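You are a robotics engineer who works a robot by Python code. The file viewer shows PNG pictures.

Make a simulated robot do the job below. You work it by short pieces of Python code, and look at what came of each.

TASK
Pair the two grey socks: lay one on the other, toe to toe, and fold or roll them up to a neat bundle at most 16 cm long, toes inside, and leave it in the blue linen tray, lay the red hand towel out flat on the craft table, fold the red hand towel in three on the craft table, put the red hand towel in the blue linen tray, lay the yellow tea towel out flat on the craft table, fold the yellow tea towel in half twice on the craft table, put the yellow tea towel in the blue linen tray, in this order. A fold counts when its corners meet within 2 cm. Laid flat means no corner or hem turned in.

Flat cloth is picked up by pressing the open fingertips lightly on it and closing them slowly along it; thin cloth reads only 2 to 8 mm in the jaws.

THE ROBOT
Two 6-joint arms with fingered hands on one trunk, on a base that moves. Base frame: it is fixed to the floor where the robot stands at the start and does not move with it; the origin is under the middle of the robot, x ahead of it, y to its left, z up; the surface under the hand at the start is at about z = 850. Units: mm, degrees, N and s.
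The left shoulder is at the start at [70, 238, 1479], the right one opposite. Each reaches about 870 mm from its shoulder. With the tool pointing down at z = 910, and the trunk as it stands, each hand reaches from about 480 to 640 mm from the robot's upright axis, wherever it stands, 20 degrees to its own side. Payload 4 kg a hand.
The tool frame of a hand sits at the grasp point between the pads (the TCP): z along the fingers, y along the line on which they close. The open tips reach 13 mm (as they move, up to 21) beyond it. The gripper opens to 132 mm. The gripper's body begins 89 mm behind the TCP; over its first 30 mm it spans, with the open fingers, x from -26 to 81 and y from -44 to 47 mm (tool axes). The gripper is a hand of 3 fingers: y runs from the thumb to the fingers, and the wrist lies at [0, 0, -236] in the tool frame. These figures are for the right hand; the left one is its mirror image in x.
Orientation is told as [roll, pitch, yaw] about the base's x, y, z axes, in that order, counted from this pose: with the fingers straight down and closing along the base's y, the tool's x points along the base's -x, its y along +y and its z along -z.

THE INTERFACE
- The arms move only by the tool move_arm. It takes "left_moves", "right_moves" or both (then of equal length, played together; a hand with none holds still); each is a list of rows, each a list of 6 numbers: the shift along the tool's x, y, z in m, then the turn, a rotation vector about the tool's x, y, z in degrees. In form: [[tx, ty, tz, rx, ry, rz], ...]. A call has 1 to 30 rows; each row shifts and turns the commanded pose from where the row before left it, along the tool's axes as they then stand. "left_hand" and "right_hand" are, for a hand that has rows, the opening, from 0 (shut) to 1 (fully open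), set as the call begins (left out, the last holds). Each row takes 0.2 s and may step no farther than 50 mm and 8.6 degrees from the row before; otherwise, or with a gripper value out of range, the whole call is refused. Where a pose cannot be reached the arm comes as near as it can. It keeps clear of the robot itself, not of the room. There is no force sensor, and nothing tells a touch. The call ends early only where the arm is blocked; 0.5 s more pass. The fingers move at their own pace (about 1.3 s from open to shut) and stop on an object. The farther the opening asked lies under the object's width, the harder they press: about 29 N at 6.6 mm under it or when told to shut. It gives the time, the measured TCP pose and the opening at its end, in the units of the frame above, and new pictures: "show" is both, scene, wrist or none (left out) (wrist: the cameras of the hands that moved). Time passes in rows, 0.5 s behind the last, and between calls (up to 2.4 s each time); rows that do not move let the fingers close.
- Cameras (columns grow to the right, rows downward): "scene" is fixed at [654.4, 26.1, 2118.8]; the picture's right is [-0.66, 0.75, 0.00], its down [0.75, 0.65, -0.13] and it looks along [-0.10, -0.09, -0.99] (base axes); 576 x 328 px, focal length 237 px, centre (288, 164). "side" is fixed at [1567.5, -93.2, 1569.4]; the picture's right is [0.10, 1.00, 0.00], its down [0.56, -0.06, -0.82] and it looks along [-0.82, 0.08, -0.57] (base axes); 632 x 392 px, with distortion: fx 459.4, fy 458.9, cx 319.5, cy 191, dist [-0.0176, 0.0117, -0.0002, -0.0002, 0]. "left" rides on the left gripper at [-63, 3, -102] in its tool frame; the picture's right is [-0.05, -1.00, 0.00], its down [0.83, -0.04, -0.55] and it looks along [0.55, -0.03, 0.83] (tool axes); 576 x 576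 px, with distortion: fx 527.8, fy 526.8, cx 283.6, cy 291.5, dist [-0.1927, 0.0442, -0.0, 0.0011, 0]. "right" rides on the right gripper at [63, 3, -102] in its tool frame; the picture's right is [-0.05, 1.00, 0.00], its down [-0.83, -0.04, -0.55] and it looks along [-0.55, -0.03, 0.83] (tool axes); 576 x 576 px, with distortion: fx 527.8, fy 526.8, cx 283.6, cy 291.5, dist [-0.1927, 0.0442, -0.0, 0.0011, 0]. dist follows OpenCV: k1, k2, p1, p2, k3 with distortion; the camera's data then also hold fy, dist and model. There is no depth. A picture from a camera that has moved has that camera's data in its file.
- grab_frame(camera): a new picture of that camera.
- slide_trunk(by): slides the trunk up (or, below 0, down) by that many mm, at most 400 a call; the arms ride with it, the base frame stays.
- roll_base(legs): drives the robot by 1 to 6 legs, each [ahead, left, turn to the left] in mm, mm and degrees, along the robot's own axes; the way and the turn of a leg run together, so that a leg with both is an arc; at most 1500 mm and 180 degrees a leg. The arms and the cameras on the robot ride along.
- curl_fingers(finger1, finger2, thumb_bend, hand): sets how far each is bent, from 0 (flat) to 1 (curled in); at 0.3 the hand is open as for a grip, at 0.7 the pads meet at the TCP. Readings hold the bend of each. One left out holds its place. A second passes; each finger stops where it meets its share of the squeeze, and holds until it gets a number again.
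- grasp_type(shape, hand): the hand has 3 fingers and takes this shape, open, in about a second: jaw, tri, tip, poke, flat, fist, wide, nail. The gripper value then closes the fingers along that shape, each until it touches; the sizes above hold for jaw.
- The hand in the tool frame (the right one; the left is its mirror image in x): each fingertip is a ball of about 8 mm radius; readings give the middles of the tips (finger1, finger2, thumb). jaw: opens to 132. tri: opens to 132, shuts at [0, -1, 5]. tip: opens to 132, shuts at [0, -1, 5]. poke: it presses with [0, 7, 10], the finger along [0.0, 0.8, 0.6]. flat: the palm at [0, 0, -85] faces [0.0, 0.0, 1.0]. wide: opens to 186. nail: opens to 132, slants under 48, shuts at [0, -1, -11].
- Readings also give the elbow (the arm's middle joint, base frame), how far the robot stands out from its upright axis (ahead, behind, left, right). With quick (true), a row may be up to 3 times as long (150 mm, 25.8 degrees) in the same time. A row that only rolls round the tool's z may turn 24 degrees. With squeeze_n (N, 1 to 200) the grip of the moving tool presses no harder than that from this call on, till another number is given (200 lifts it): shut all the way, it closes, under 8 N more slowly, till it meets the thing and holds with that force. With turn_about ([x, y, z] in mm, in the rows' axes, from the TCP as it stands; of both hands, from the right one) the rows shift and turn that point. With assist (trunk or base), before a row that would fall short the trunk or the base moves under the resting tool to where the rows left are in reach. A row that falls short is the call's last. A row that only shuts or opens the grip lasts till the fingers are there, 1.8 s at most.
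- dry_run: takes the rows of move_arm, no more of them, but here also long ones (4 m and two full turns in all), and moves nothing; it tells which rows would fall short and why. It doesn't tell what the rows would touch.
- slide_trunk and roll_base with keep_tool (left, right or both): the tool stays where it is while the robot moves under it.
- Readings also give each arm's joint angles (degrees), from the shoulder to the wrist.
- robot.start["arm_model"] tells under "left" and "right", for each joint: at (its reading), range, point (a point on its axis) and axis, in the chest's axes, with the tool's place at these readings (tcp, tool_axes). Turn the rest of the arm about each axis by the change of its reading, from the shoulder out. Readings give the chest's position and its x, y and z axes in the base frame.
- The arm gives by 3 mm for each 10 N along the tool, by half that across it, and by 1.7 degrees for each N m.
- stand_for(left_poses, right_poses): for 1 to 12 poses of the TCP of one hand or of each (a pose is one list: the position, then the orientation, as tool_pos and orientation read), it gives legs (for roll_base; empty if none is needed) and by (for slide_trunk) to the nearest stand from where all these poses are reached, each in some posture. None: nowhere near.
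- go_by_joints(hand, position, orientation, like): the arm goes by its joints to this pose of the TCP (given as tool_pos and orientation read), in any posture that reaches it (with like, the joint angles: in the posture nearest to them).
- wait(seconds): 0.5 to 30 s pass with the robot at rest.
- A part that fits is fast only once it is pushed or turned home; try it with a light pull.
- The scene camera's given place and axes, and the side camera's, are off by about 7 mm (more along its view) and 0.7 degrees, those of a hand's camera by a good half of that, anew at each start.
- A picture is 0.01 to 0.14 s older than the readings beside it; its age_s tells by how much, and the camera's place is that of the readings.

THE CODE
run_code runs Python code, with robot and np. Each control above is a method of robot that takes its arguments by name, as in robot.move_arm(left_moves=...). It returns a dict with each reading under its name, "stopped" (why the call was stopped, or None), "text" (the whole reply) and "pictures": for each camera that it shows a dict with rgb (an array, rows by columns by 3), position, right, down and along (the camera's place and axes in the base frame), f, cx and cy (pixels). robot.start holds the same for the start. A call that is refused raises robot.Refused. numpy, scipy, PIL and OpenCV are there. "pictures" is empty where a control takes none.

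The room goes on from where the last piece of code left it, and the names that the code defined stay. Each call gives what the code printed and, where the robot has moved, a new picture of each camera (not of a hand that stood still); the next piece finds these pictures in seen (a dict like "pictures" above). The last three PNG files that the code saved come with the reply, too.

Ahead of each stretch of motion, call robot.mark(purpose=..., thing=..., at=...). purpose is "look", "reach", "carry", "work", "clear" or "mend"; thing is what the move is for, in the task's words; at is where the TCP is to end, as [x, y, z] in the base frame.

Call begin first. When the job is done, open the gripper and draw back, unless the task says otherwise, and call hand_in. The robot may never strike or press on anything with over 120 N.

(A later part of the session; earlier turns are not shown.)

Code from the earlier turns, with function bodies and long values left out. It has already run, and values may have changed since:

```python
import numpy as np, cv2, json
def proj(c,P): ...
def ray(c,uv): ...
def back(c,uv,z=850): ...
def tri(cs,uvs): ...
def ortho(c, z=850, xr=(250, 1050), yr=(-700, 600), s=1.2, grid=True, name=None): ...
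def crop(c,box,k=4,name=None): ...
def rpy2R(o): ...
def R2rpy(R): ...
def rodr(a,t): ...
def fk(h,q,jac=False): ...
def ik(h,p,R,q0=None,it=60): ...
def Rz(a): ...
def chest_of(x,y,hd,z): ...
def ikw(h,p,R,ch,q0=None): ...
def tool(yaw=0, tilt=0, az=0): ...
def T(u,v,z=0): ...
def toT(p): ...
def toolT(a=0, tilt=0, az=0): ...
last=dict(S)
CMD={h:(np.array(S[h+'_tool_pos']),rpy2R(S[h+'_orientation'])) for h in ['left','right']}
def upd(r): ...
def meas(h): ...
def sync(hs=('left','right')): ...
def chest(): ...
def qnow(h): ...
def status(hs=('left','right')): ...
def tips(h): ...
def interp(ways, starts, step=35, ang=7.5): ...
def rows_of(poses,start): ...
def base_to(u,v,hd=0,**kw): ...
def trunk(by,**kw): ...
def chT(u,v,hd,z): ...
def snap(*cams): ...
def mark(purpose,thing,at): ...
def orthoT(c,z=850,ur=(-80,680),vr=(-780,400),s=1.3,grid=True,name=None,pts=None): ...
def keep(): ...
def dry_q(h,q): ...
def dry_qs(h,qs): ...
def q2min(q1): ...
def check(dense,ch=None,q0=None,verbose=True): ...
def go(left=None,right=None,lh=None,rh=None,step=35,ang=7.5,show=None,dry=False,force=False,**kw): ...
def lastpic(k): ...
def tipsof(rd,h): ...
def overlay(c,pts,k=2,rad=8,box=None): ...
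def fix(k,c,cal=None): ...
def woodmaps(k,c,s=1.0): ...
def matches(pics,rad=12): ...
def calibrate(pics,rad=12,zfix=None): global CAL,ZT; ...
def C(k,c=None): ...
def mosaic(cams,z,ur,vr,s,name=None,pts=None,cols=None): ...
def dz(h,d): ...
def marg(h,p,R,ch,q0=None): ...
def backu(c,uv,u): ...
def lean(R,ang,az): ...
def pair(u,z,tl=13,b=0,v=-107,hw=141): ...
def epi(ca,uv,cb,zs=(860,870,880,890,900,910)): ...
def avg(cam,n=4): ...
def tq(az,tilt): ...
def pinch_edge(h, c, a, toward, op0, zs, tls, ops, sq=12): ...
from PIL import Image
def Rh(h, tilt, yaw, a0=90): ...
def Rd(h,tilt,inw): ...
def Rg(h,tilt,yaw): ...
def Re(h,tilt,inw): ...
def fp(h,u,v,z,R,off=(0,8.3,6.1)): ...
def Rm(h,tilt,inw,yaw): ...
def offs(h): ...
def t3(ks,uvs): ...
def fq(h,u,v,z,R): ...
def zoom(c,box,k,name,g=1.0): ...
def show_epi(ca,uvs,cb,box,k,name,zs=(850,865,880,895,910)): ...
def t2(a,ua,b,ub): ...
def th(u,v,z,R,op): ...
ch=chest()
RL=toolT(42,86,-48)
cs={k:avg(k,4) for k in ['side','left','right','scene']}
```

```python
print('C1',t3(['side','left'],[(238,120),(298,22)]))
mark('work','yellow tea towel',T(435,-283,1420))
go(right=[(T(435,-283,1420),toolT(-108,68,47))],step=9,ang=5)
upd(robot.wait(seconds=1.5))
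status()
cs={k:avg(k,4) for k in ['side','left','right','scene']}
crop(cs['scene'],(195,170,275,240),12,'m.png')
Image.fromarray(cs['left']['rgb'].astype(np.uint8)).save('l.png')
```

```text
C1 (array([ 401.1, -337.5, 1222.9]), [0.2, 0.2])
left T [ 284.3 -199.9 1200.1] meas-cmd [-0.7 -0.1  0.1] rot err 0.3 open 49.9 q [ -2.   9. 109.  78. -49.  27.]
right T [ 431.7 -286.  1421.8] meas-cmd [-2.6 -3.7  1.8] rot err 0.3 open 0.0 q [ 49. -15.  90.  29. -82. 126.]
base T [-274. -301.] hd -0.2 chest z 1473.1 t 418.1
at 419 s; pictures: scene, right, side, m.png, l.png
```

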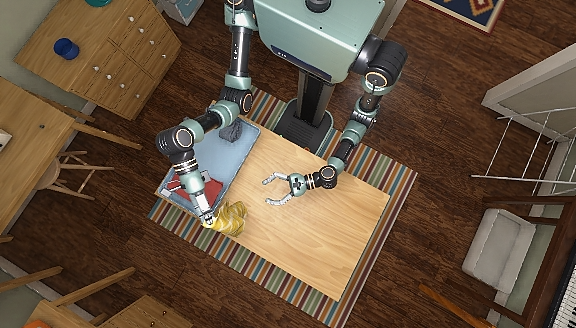

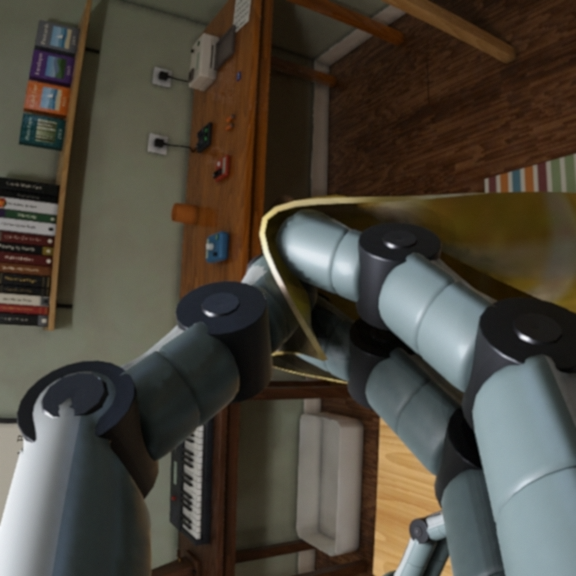

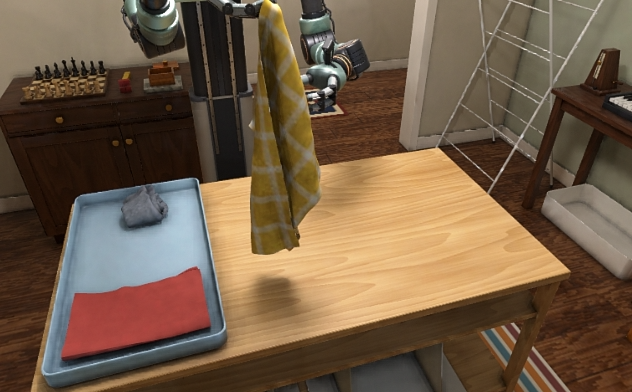

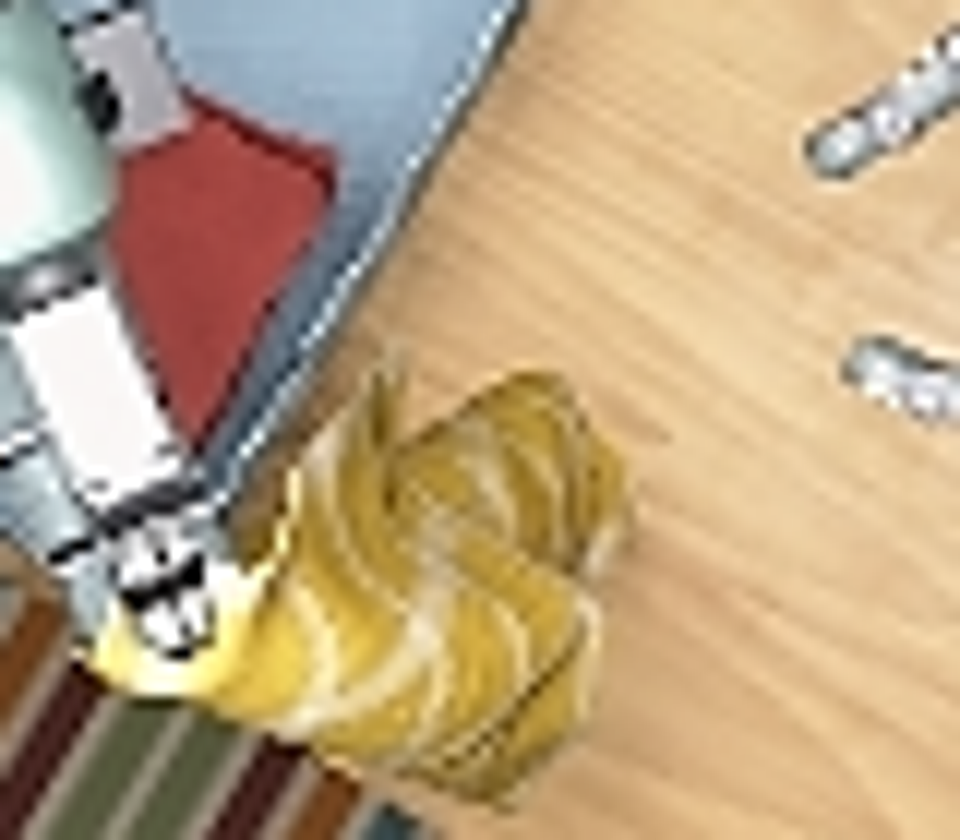

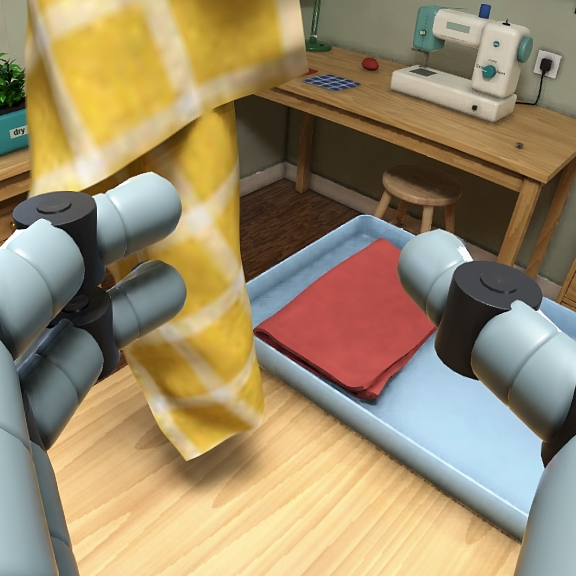

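```python
C1,e=t3(['scene','left'],[(227.5,199),(307,71)]); print(C1,e,t3(['side','left'],[(249.5,124),(307,71)]))
print('mid hem',[toT(back(cs['left'],(200,112),z)).round(0).tolist()[0] for z in (1200,1190,1180,1170)])
g=toT(meas('right')[0]); print('rel',C1-g)
rel=C1-g
ch=chT(-540,-301,0,1473)
for az,x,y in [(5,830,-100),(-5,850,-105),(-15,870,-140),(-10,880,-110)]:
    G=np.array([x-540,y-301,1420]); c=G+Rz(az-47)@rel
    print(az,'R',marg('right',T(*G),toolT(-108+az-47,68,az),ch,q0=qnow('right')),c.round(0))
    for la in (-40,-50,-60):
        dd=np.array([np.cos(np.radians(la)),np.sin(np.radians(la)),0])
        print('   L',la,marg('left',T(*(c+20*dd+[0,0,10])),toolT(la+90,88,la),ch,q0=qnow('left')))
```

```text
[ 382.6 -317.9 1205.1] [4.3, 4.3] (array([ 378.7, -316.8, 1204. ]), [2.9, 2.9])
mid hem [[379.0, -255.0, 1200.0], [401.0, -273.0, 1190.0], [423.0, -292.0, 1180.0], [445.0, -310.0, 1170.0]]
rel [ -49.08819339  -31.86547501 -216.7       ]
5 R {'e': 0.0, 'body': 5.7, 'q': [58.0, -15.0, 71.0, -12.0, -61.0, 156.0]} [ 232. -392. 1203.]
   L -40 {'e': 0.0, 'body': -1.3, 'q': [45.0, -19.0, 39.0, 82.0, -25.0, -7.0]}
   L -50 {'e': 0.0, 'body': 4.7, 'q': [55.0, -15.0, 22.0, 94.0, -37.0, -18.0]}
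   L -60 {'e': 21.4, 'body': 8.8, 'q': [66.0, -12.0, 2.0, 102.0, -47.0, -27.0]}
-5 R {'e': 0.0, 'body': 3.7, 'q': [63.0, -17.0, 60.0, -26.0, -58.0, 170.0]} [ 255. -387. 1203.]
   L -40 {'e': 0.1, 'body': 3.3, 'q': [57.0, -17.0, 17.0, 107.0, -26.0, -30.0]}
   L -50 {'e': 22.5, 'body': 7.2, 'q': [66.0, -14.0, 2.0, 111.0, -36.0, -34.0]}
   L -60 {'e': 38.7, 'body': 8.9, 'q': [57.0, -11.0, 22.0, 90.0, -44.0, -13.0]}
-15 R {'e': 43.0, 'body': 5.1, 'q': [69.0, -16.0, 47.0, -37.0, -56.0, 172.0]} [ 279. -413. 1203.]
   L -40 {'e': 50.4, 'body': 2.0, 'q': [57.0, -18.0, 20.0, 114.0, -17.0, -37.0]}
   L -50 {'e': 64.9, 'body': 6.0, 'q': [66.0, -15.0, 4.0, 116.0, -29.0, -39.0]}
   L -60 {'e': 73.1, 'body': 8.6, 'q': [68.0, -12.0, 2.0, 105.0, -38.0, -29.0]}
-10 R {'e': 36.5, 'body': 4.5, 'q': [72.0, -17.0, 42.0, -34.0, -52.0, 172.0]} [ 287. -387. 1203.]
   L -40 {'e': 48.9, 'body': 5.2, 'q': [65.0, -16.0, 4.0, 130.0, -24.0, -52.0]}
   L -50 {'e': 60.1, 'body': 8.2, 'q': [67.0, -13.0, 2.0, 115.0, -32.0, -37.0]}
   L -60 {'e': 58.3, 'body': 6.8, 'q': [54.0, -13.0, 30.0, 80.0, -38.0, -2.0]}
at 419 s; pictures: none, as the robot has not moved
```

```python
mark('reach','yellow tea towel',T(165,-205,1205))
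base_to(-560,-180,0)
b=toT(last['robot x, y, heading'][:2]); print(b)
RL=toolT(48,88,-42)
go(left=[(T(b[0]+640,b[1]+55,1202),toolT(45,87,-45)),(T(b[0]+715,b[1]-12,1205),RL)],
   right=[(T(b[0]+780,b[1]-45,1420),toolT(-131,68,24)),(T(b[0]+842,b[1]-100,1420),toolT(-155,68,0))],step=11,ang=3.5,lh=0.5)
upd(robot.wait(seconds=1.5))
status()
cs={k:avg(k,4) for k in ['side','left','right','scene']}
crop(cs['scene'],(225,150,315,230),10,'m.png')
Image.fromarray(cs['left']['rgb'].astype(np.uint8)).save('l.png')
```

```text
[-561.21781571 -181.0913637     0.        ]
left T [ 157.9 -190.8 1204. ] meas-cmd [ 3.5  3.1 -1. ] rot err 0.5 open 65.9 q [ 27. -11.  68.  68. -38.  13.]
right T [ 285.7 -283.  1415.8] meas-cmd [ 5.2 -0.9 -4.2] rot err 0.1 open 0.0 q [ 64. -15.  56. -18. -54. 165.]
base T [-561. -181.] hd -0.3 chest z 1471.8 t 428.0
at 428 s; pictures: scene, right, left, side, m.png, l.png
```

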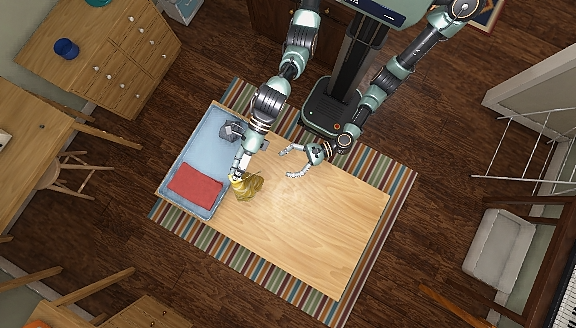

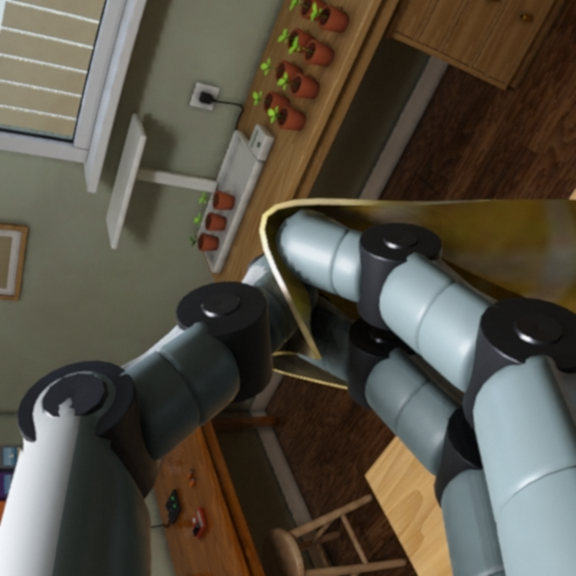

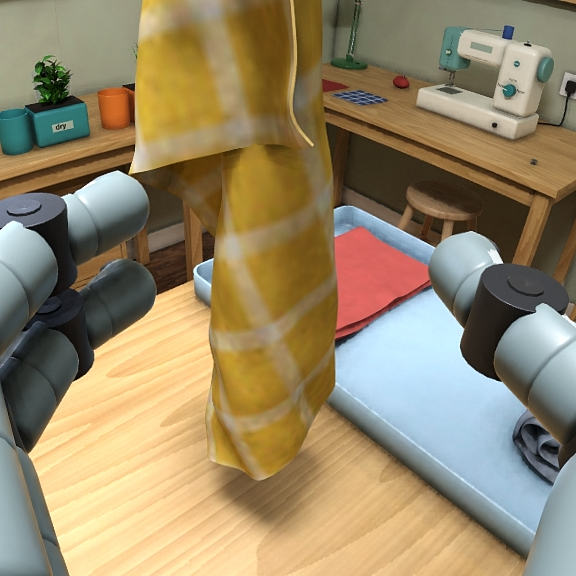

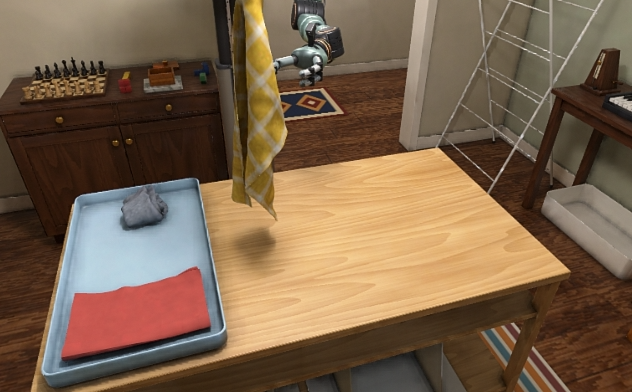

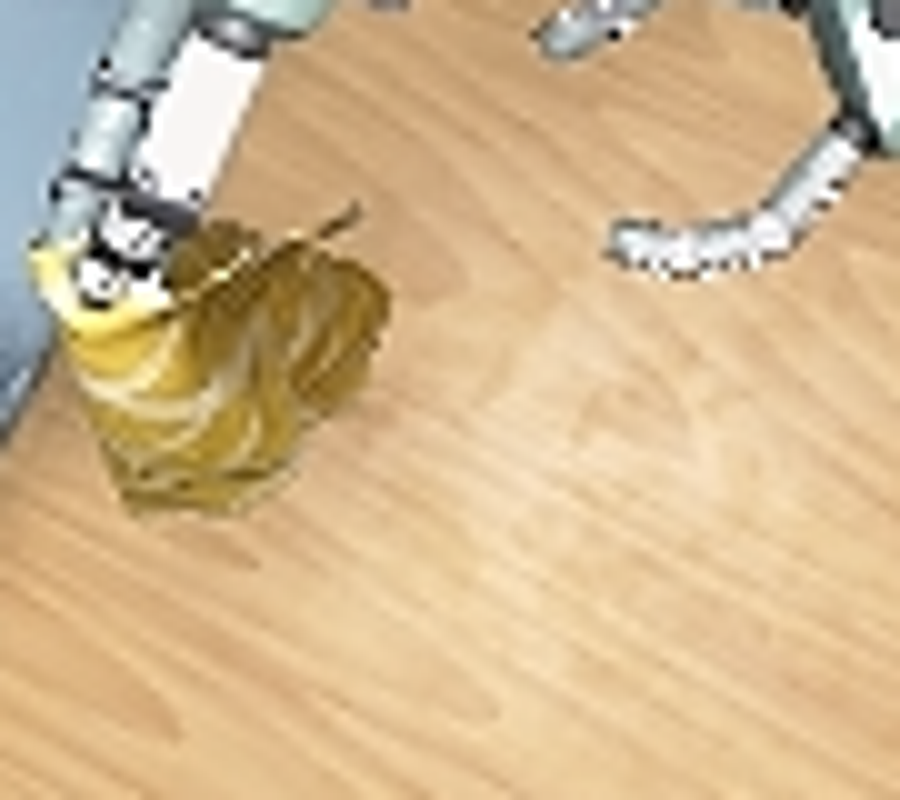

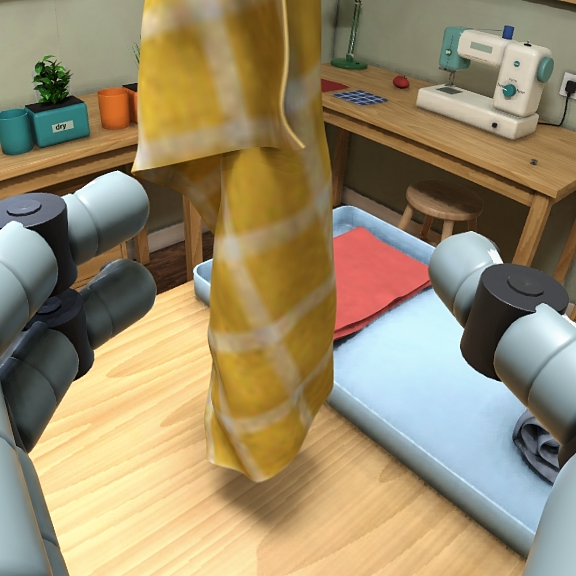

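```python
cs={k:avg(k,4) for k in ['left','scene']}
zoom(cs['left'],(200,60,400,220),5,'a.png')
C1,e=t3(['scene','left'],[(260.5,170.5),(305,149)]); print(C1,e)
show_epi(cs['left'],[(305,149),(282,115),(287,0),(245,150)],cs['scene'],(235,155,285,195),18,'m.png',zs=(1180,1195,1210,1225,1240,1255))
```

```text
[ 228.3 -263.  1194.3] [1.2, 1.2]
at 431 s; pictures: a.png, m.png
```

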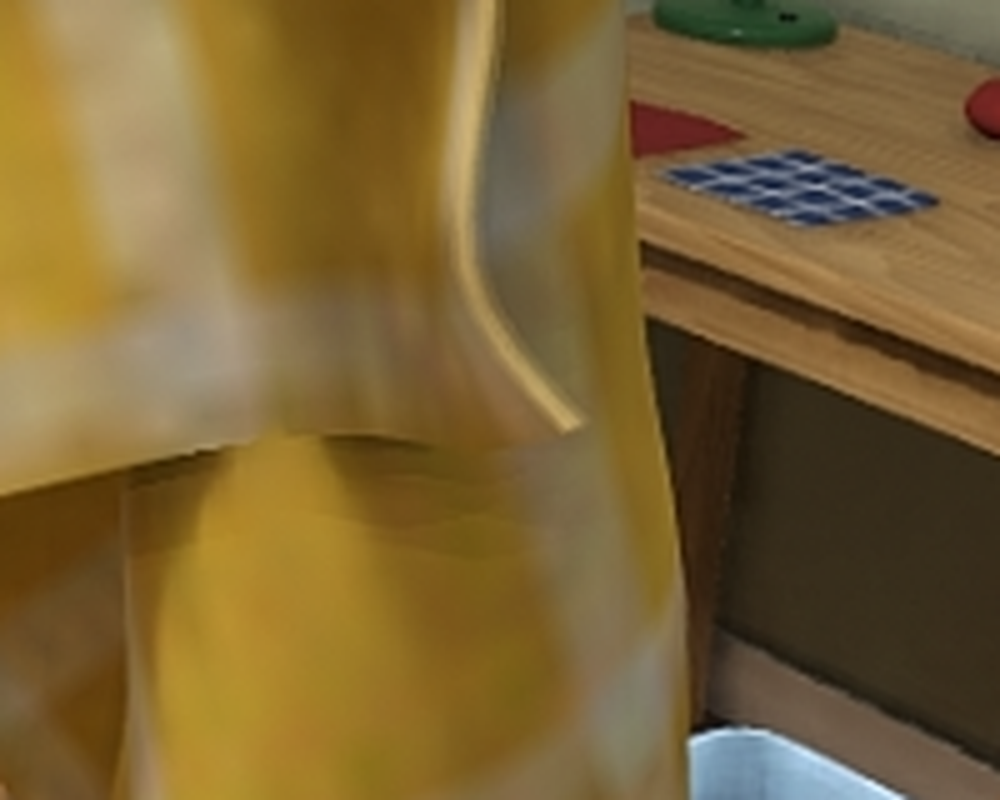

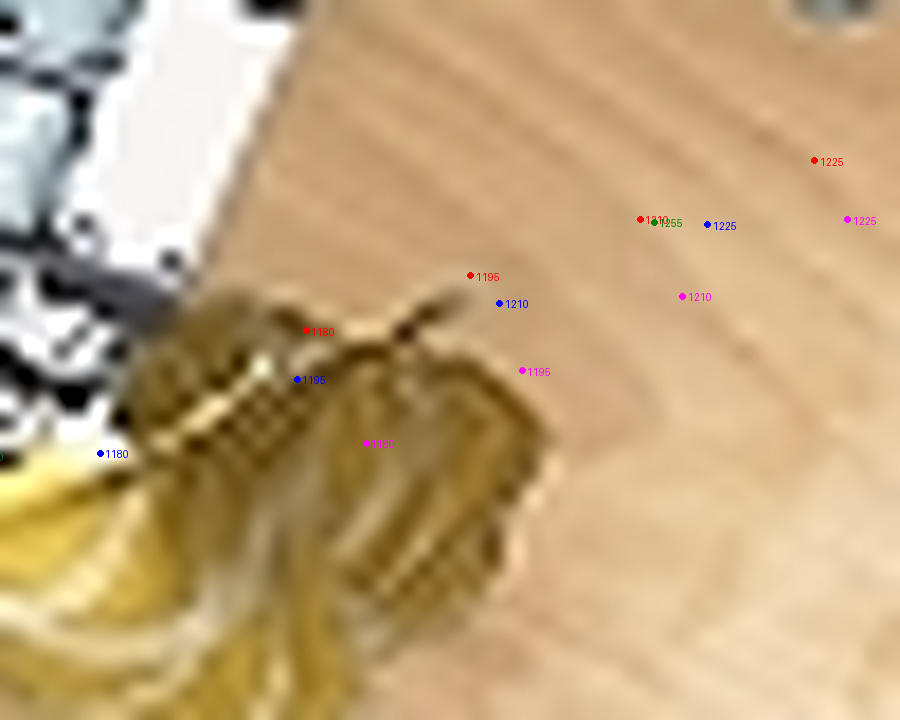

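```python
oL=offs('left'); RL=toolT(49,88,-41)
P=np.array([249,-267,1207])-oL
mark('reach','yellow tea towel',T(*P))
go(left=[(T(*(P+[-48,28,0])),RL),(T(*P),RL)],step=12,lh=0.4)
status(['left'])
```

```text
left 11 rows; bad [(0, 'body1.3'), (1, 'body1.4'), (2, 'body1.4'), (3, 'body1.3'), (4, 'body1.2'), (5, 'body0.9'), (10, 9)] qmin [ 27. -16.   2.  66. -38. -45.] qmax [ 65. -13.  69. 123. -28.  14.]
left hand would fall short: row 11 (row 11: the arm is stretched; short by 7.0 mm and 0.0 degrees; the last pose is in reach with the trunk moved by -50.0 mm; with assist the robot looks for a place from which the rows are in reach)
left fingertips at the last pose, as now bent (base frame): [[694.0, -98.0, 1219.0], [694.0, -98.0, 1194.0], [653.0, -170.0, 1207.0]]
Traceback (most recent call last):
  File "code170", line 4, in <module>
    go(left=[(T(*(P+[-48,28,0])),RL),(T(*P),RL)],step=12,lh=0.4)
    ~~^^^^^^^^^^^^^^^^^^^^^^^^^^^^^^^^^^^^^^^^^^^^^^^^^^^^^^^^^^
  File "code11", line 24, in go
    raise RuntimeError('dry run falls short; nothing moved')
RuntimeError: dry run falls short; nothing moved
at 431 s; pictures: scene, side
```

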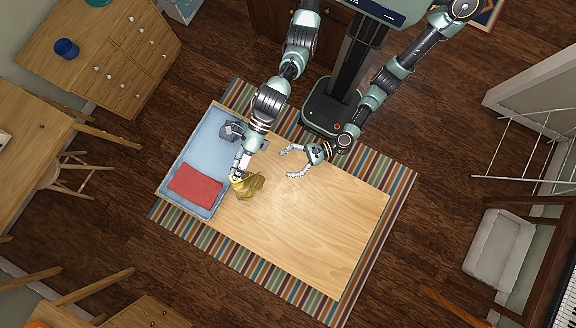

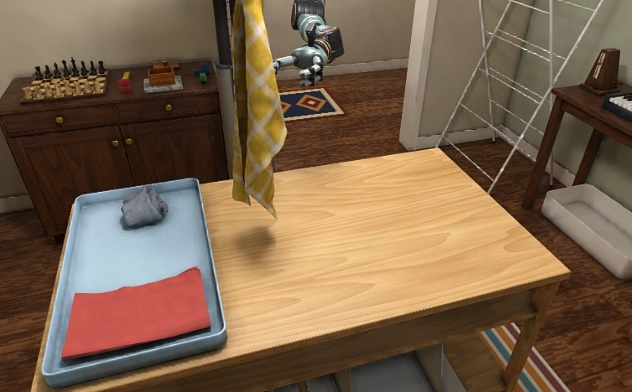

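```python
for tl,az in [(78,-41),(74,-41),(72,-39),(70,-40)]:
    print(tl,az,marg('left',T(*P),toolT(az+90,tl,az),chest(),q0=qnow('left')))
RL=toolT(50,72,-40)
mark('reach','yellow tea towel',T(*P))
go(left=[(T(*(P+[-48,28,4])),toolT(49,78,-41)),(T(*(P+[0,0,1])),RL)],step=12,lh=0.4)
status(['left'])
```

```text
78 -41 {'e': 0.1, 'body': 3.4, 'q': [56.0, -17.0, 26.0, 67.0, -26.0, 9.0]}
74 -41 {'e': 0.2, 'body': 3.1, 'q': [57.0, -17.0, 28.0, 54.0, -28.0, 22.0]}
72 -39 {'e': 0.1, 'body': 1.8, 'q': [55.0, -18.0, 31.0, 43.0, -28.0, 32.0]}
70 -40 {'e': 0.0, 'body': 2.4, 'q': [57.0, -18.0, 29.0, 41.0, -30.0, 34.0]}
left T [ 247.9 -268.  1208.6] meas-cmd [ 2.6  1.9 -0.4] rot err 0.9 open 51.7 q [ 62. -17.  18.  55. -24.  21.]
base T [-561. -181.] hd -0.3 chest z 1471.8 t 434.6
at 435 s; pictures: scene, left, side
```

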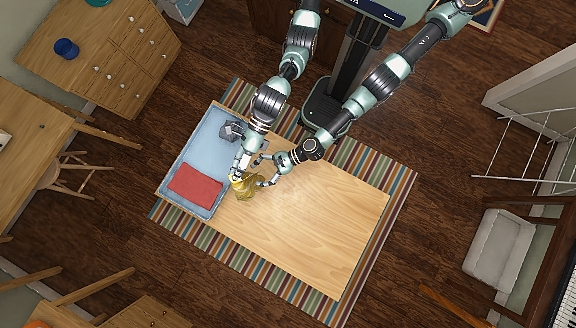

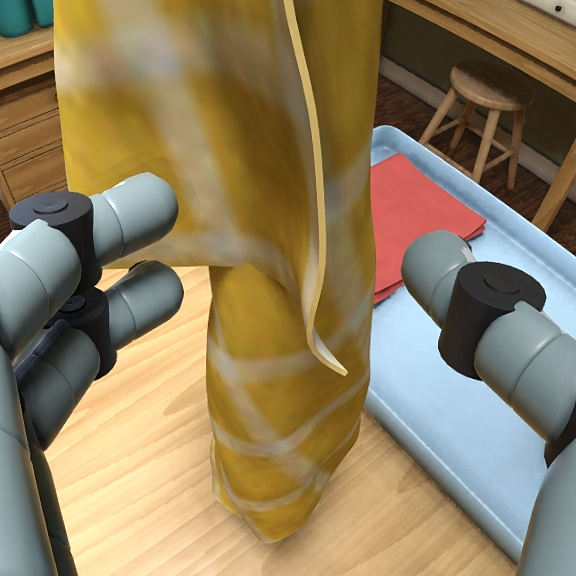

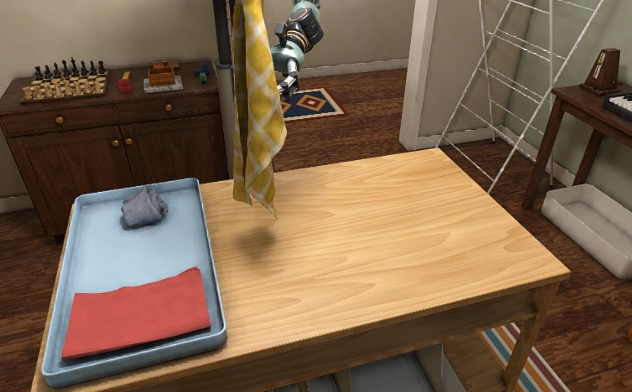

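```python
cb=avg('left',3)
p,e=tri([cs['left'],cb],[(315,145),(346,373)]); pm,Rm_=meas('left'); print(toT(p),e,Rm_.T@(p-pm))
p,e=tri([cs['left'],cb],[(305,149),(346,373)]); print(toT(p),e,Rm_.T@(p-pm))
```

```text
[ 223.36023214 -265.49500086 1197.17285054] [0.3, 0.3] [ 17.20140645 -13.64815663 -16.02150882]
[ 225.24205611 -264.83880478 1195.19288771] [2.3, 2.3] [ 18.7672675  -11.96271408 -14.40922158]
at 435 s; pictures: none, as the robot has not moved
```

```python
p,Rr=CMD['left']
go(left=[(p+np.array([0,0,2])-3*Rr[:,1],Rr)],lh=0,squeeze_n=16)
go(left=[CMD['left']],lh=0)
status(); print(last['left_fingertips'])
```

```text
left T [ 247.4 -271.4 1210. ] meas-cmd [ 4.2  1.2 -1. ] rot err 1.2 open 18.9 q [ 61. -17.  20.  53. -25.  24.]
right T [ 285.7 -283.4 1415.8] meas-cmd [ 5.3 -1.2 -4.2] rot err 0.1 open 0.0 q [ 64. -15.  56. -18. -54. 165.]
base T [-561. -181.] hd -0.3 chest z 1471.8 t 435.9
[[-11.7, 19.3, 5.0], [11.9, 18.2, 5.3], [0.3, -16.8, 3.7]]
at 436 s; pictures: scene, left, side
```

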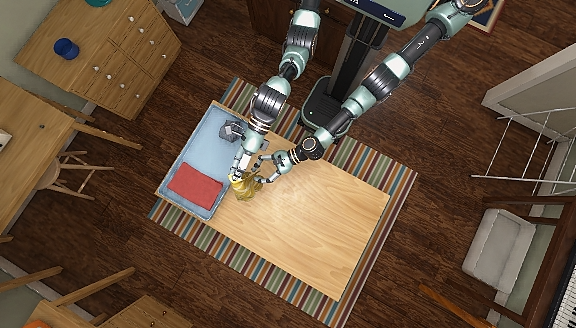

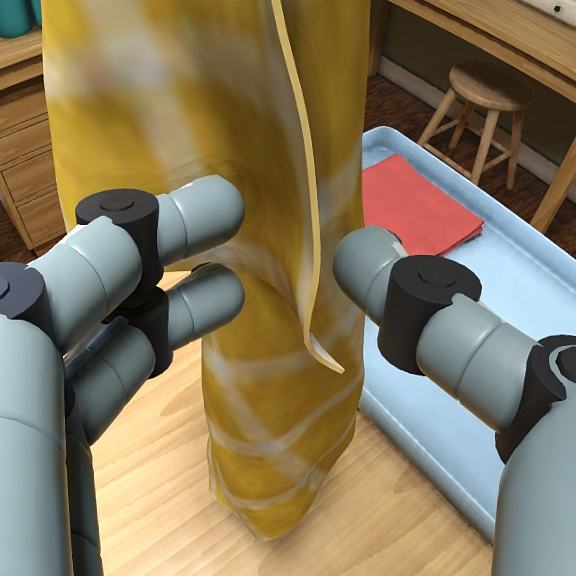

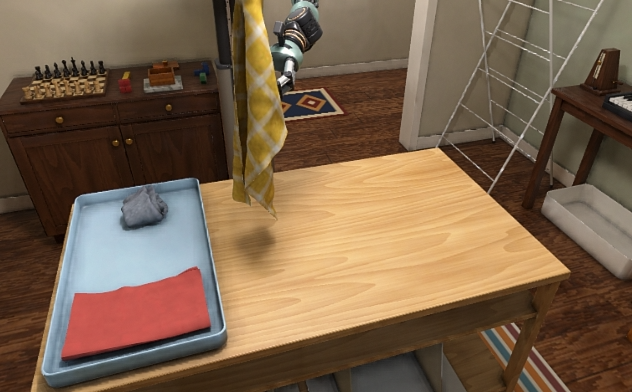

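```python
upd(robot.wait(seconds=0.8)); status(['left']); print(last['left_fingertips'])
cb=avg('left',2); zoom(cb,(0,0,576,576),1,'l.png')
```

```text
left T [ 247.4 -271.3 1210. ] meas-cmd [ 4.2  1.3 -1. ] rot err 1.1 open 0.0 q [ 61. -17.  20.  53. -25.  24.]
base T [-561. -181.] hd -0.3 chest z 1471.8 t 438.8
[[-12.3, 5.1, 6.3], [12.0, 5.4, 6.8], [0.0, -5.8, 5.9]]
at 439 s; pictures: scene, left, side, l.png
```

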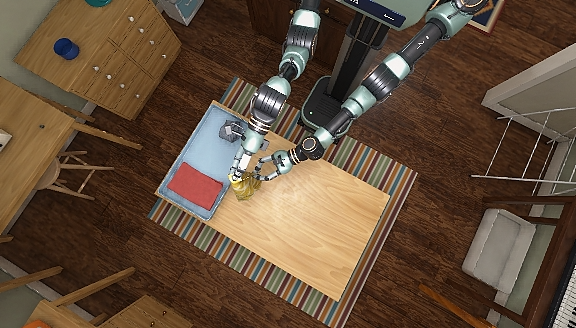

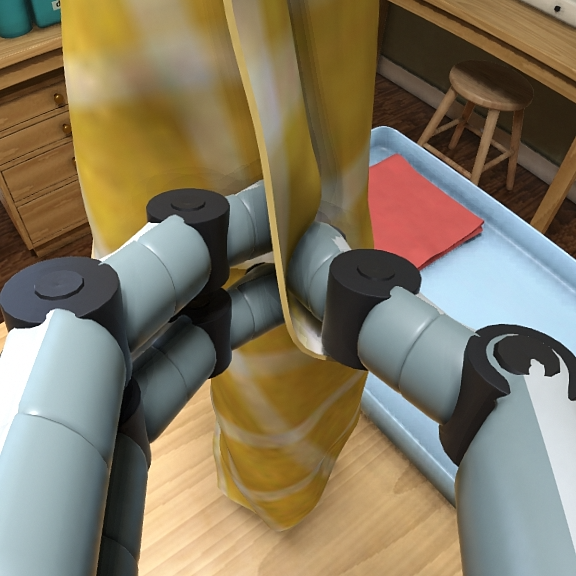

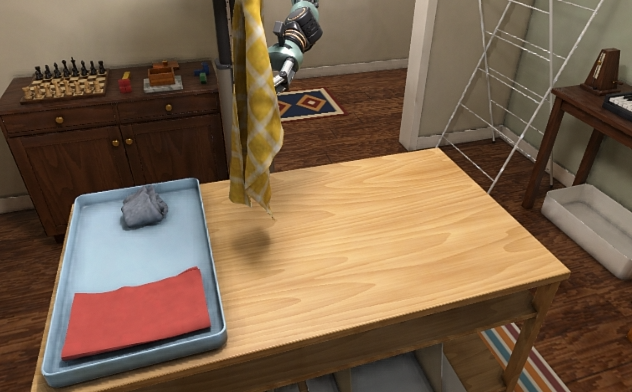

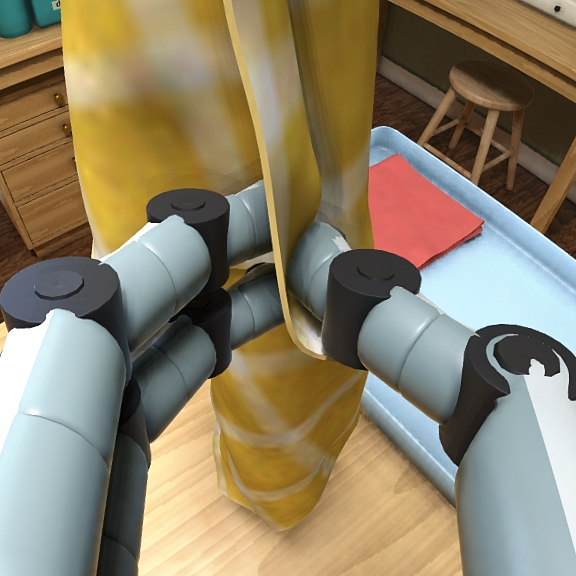

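```python
mark('work','yellow tea towel',T(90,-181,1345))
Lw=[(T(200,-195,1215),toolT(30,70,-38)),(T(140,-113,1255),toolT(0,64,-34)),(T(90,-78,1345),toolT(-30,60,-30))]
Rw=[(T(222,-283,1400),toolT(-143,66,14)),(T(152,-284,1372),toolT(-139,63,25)),(T(90,-284,1345),toolT(-140,60,30))]
go(left=Lw,right=Rw,step=18,ang=6)
upd(robot.wait(seconds=1))
status()
cs={k:avg(k,3) for k in ['side','left','right','scene']}
crop(cs['side'],(190,0,400,230),5,'s.png')
```

```text
left T [  94.6  -77.8 1343.7] meas-cmd [ 4.4  1.1 -1.3] rot err 0.1 open 0.0 q [ 35.  -8. 107.  18. -87. -20.]
right T [  94.5 -286.2 1341.8] meas-cmd [ 4.9 -1.2 -3.2] rot err 0.3 open 0.0 q [ 35.  -7. 107.  19. -87. 150.]
base T [-561. -181.] hd -0.3 chest z 1470.2 t 444.8
at 445 s; pictures: scene, right, left, side, s.png
```

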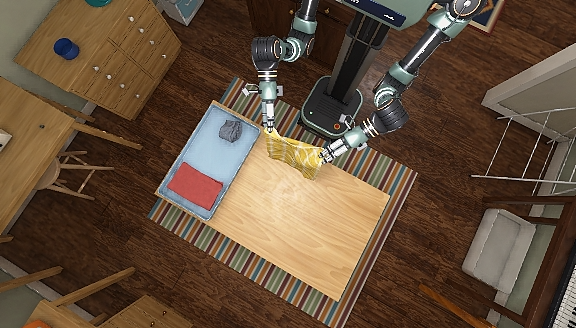

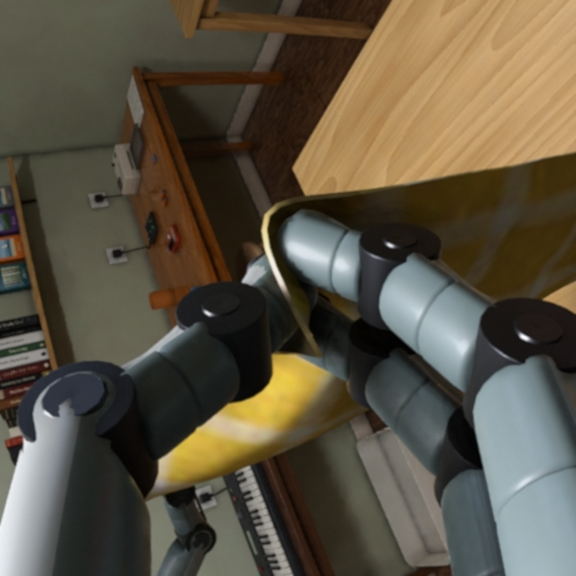

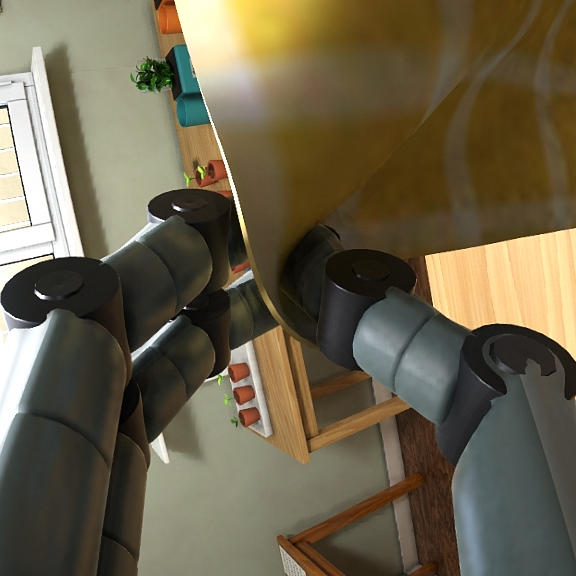

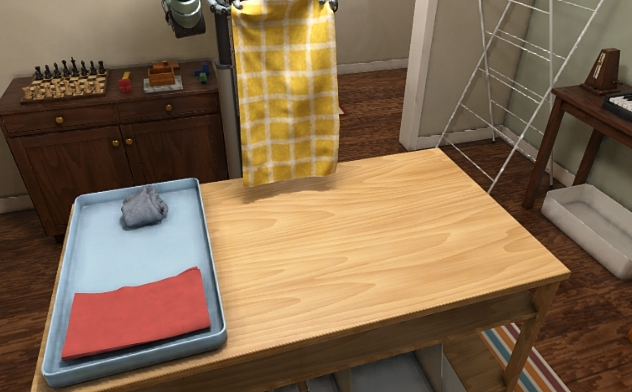

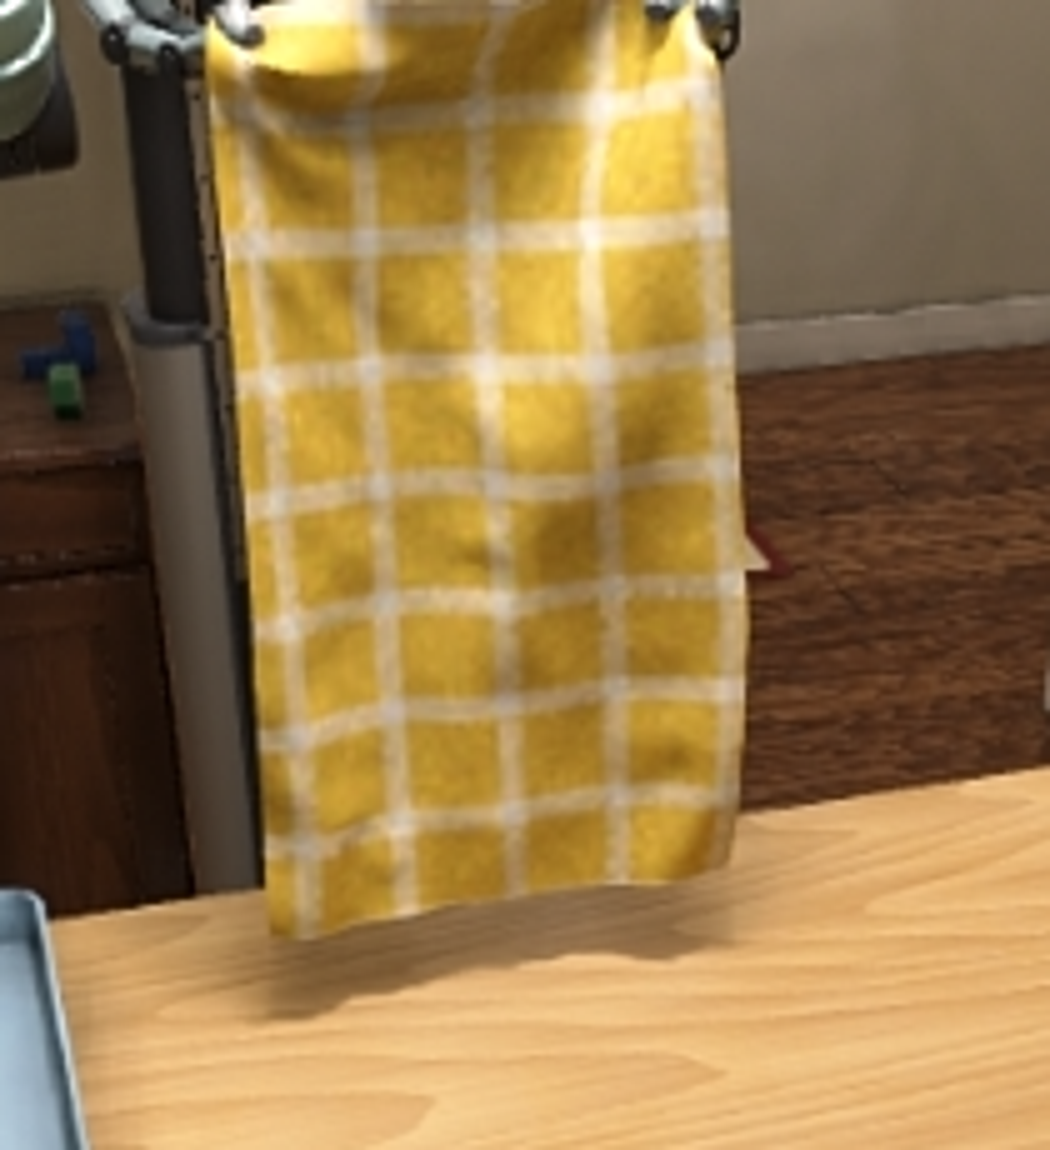

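```python
for uv,z in [((338,70),0),((262,38),0),((328,28),850),((256,0),850)]:
    print(uv,z,toT(back(cs['scene'],uv,z)).round(0))
print('sideboard top corner',t3(['side','scene'],[(219,91),(352,26)]))
print(last['stands out'])
crop(cs['scene'],(230,0,400,140),6,'m.png')
ch=chT(-620,-181,0,1470)
for x in (600,580,565):
  for tl,yw in ((55,35),(52,40)):
    print(x,tl,yw,marg('left',T(-620+x,-71,1345),toolT(-yw,tl,-yw),ch))
```

```text
(338, 70) 0 [[-1015.  -298.     0.]]
(262, 38) 0 [[ -951. -1100.     0.]]
(328, 28) 850 [[-707. -397.  850.]]
(256, 0) 850 [[-661. -861.  850.]]
sideboard top corner (array([-829.2, -280. ,  795.7]), [6.8, 6.8])
[683.0, 256.0, 299.0, 299.0]
600 55 35 {'e': 0.0, 'body': 8.3, 'q': [33.0, -6.0, 120.0, 23.0, -103.0, -18.0]}
600 52 40 {'e': 0.0, 'body': 12.3, 'q': [36.0, -3.0, 116.0, 29.0, -106.0, -19.0]}
580 55 35 {'e': 0.0, 'body': 6.9, 'q': [31.0, -6.0, 124.0, 23.0, -105.0, -18.0]}
580 52 40 {'e': 0.0, 'body': 11.3, 'q': [34.0, -3.0, 121.0, 29.0, -108.0, -18.0]}
565 55 35 {'e': 0.0, 'body': 5.8, 'q': [29.0, -7.0, 127.0, 23.0, -107.0, -18.0]}
565 52 40 {'e': 0.0, 'body': 10.5, 'q': [32.0, -3.0, 124.0, 29.0, -110.0, -17.0]}
at 445 s; pictures: m.png
```

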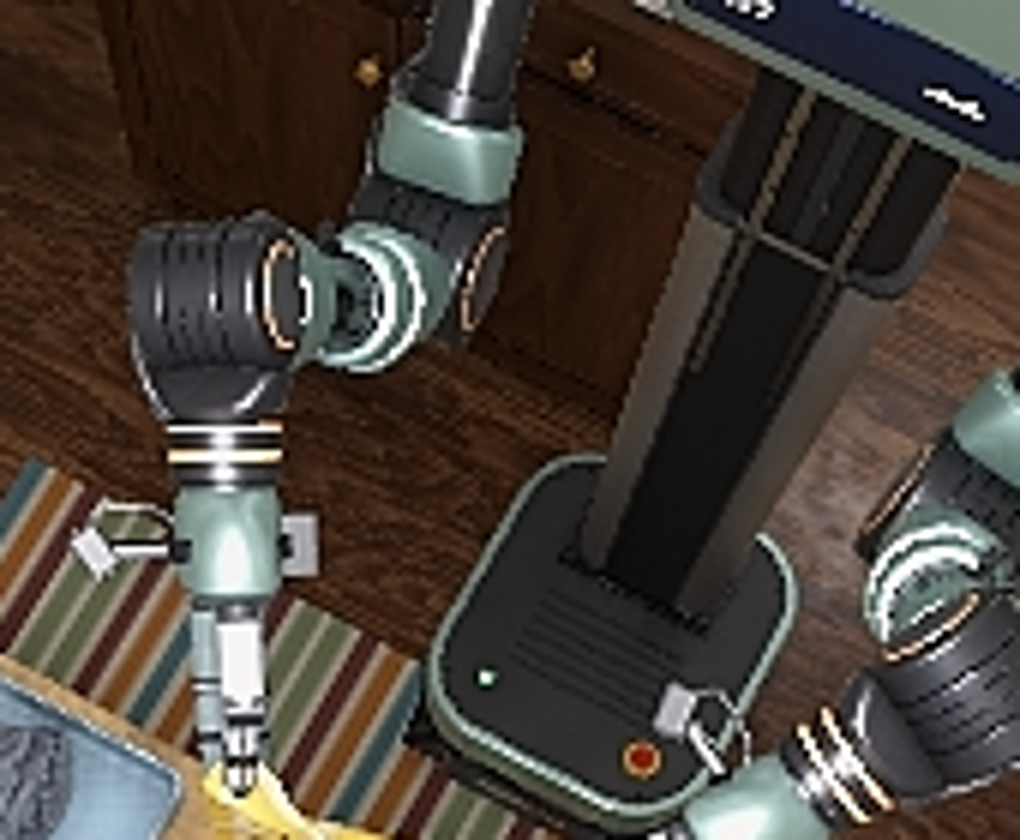

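```python
def Ry(h,tilt,yaw,tw=0):
    return toolT(-yaw,tilt,-yaw) if h=='left' else toolT(yaw-180+tw,tilt,yaw)
mark('work','yellow tea towel',T(-50,-181,1145))
go(left=[(T(5,-73,1345),Ry('left',56,32))],right=[(T(5,-289,1346),Ry('right',56,32,10))],step=15)
base_to(-622,-181,0)
status()
c=avg('scene',2); crop(c,(250,90,350,190),8,'m.png')
```

```text
left T [ -60.1  -71.2 1346.2] meas-cmd [0. 0. 0.] rot err 0.0 open 0.0 q [  28.   -9.  124.   18. -102.  -19.]
right T [ -57.3 -288.1 1347.6] meas-cmd [0. 0. 0.] rot err 0.0 open 0.0 q [  29.   -8.  124.   18. -102.  152.]
base T [-623. -183.] hd 0.3 chest z 1471.5 t 448.4
at 448 s; pictures: scene, right, left, side, m.png
```

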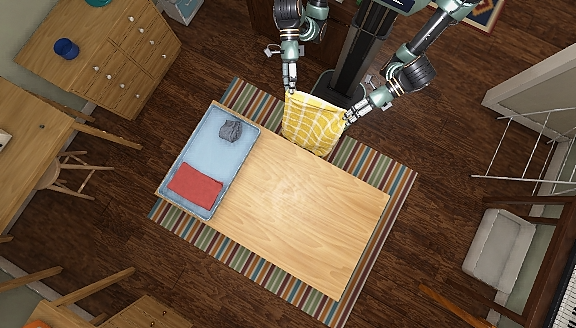

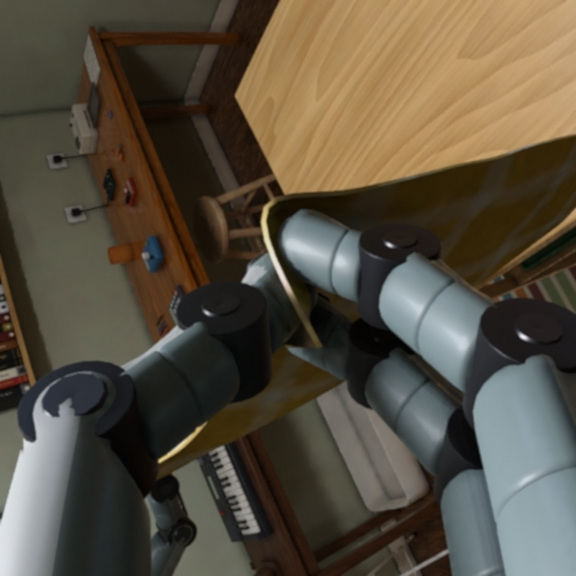

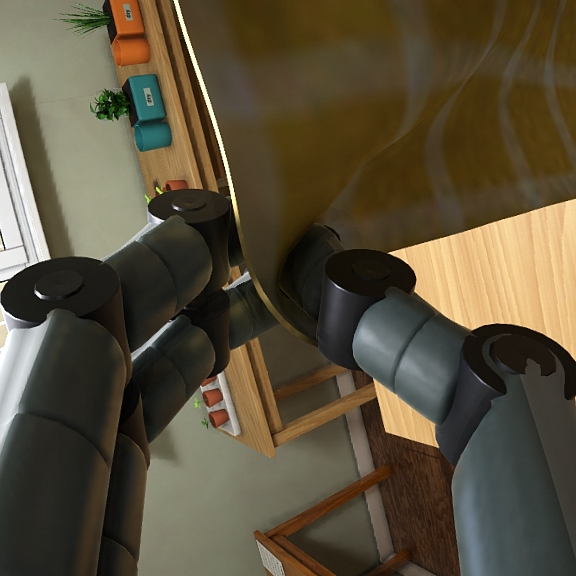

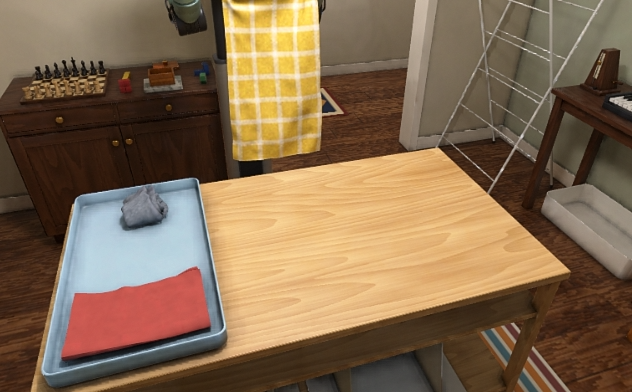

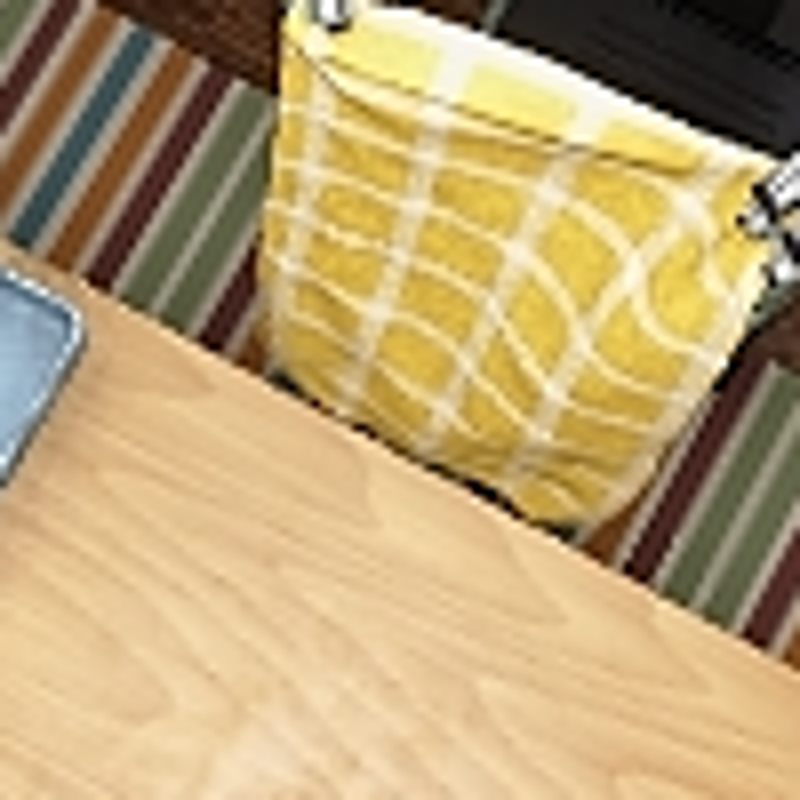

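```python
upd(robot.wait(seconds=1))
cs={k:avg(k,3) for k in ['side','scene']}
crop(cs['scene'],(270,110,350,170),10,'m.png')
for uv in [(234,160),(262,159),(290,155),(320,151)]:
    print([toT(back(cs['side'],uv,z)).round(0).tolist()[0] for z in (880,890,900,910)])
```

```text
[[-57.0, -311.0, 880.0], [-40.0, -313.0, 890.0], [-22.0, -314.0, 900.0], [-5.0, -316.0, 910.0]]
[[-39.0, -230.0, 880.0], [-22.0, -233.0, 890.0], [-5.0, -236.0, 900.0], [12.0, -239.0, 910.0]]
[[-39.0, -145.0, 880.0], [-22.0, -149.0, 890.0], [-5.0, -153.0, 900.0], [13.0, -157.0, 910.0]]
[[-37.0, -50.0, 880.0], [-20.0, -56.0, 890.0], [-3.0, -61.0, 900.0], [15.0, -66.0, 910.0]]
at 452 s; pictures: scene, right, left, side, m.png
```

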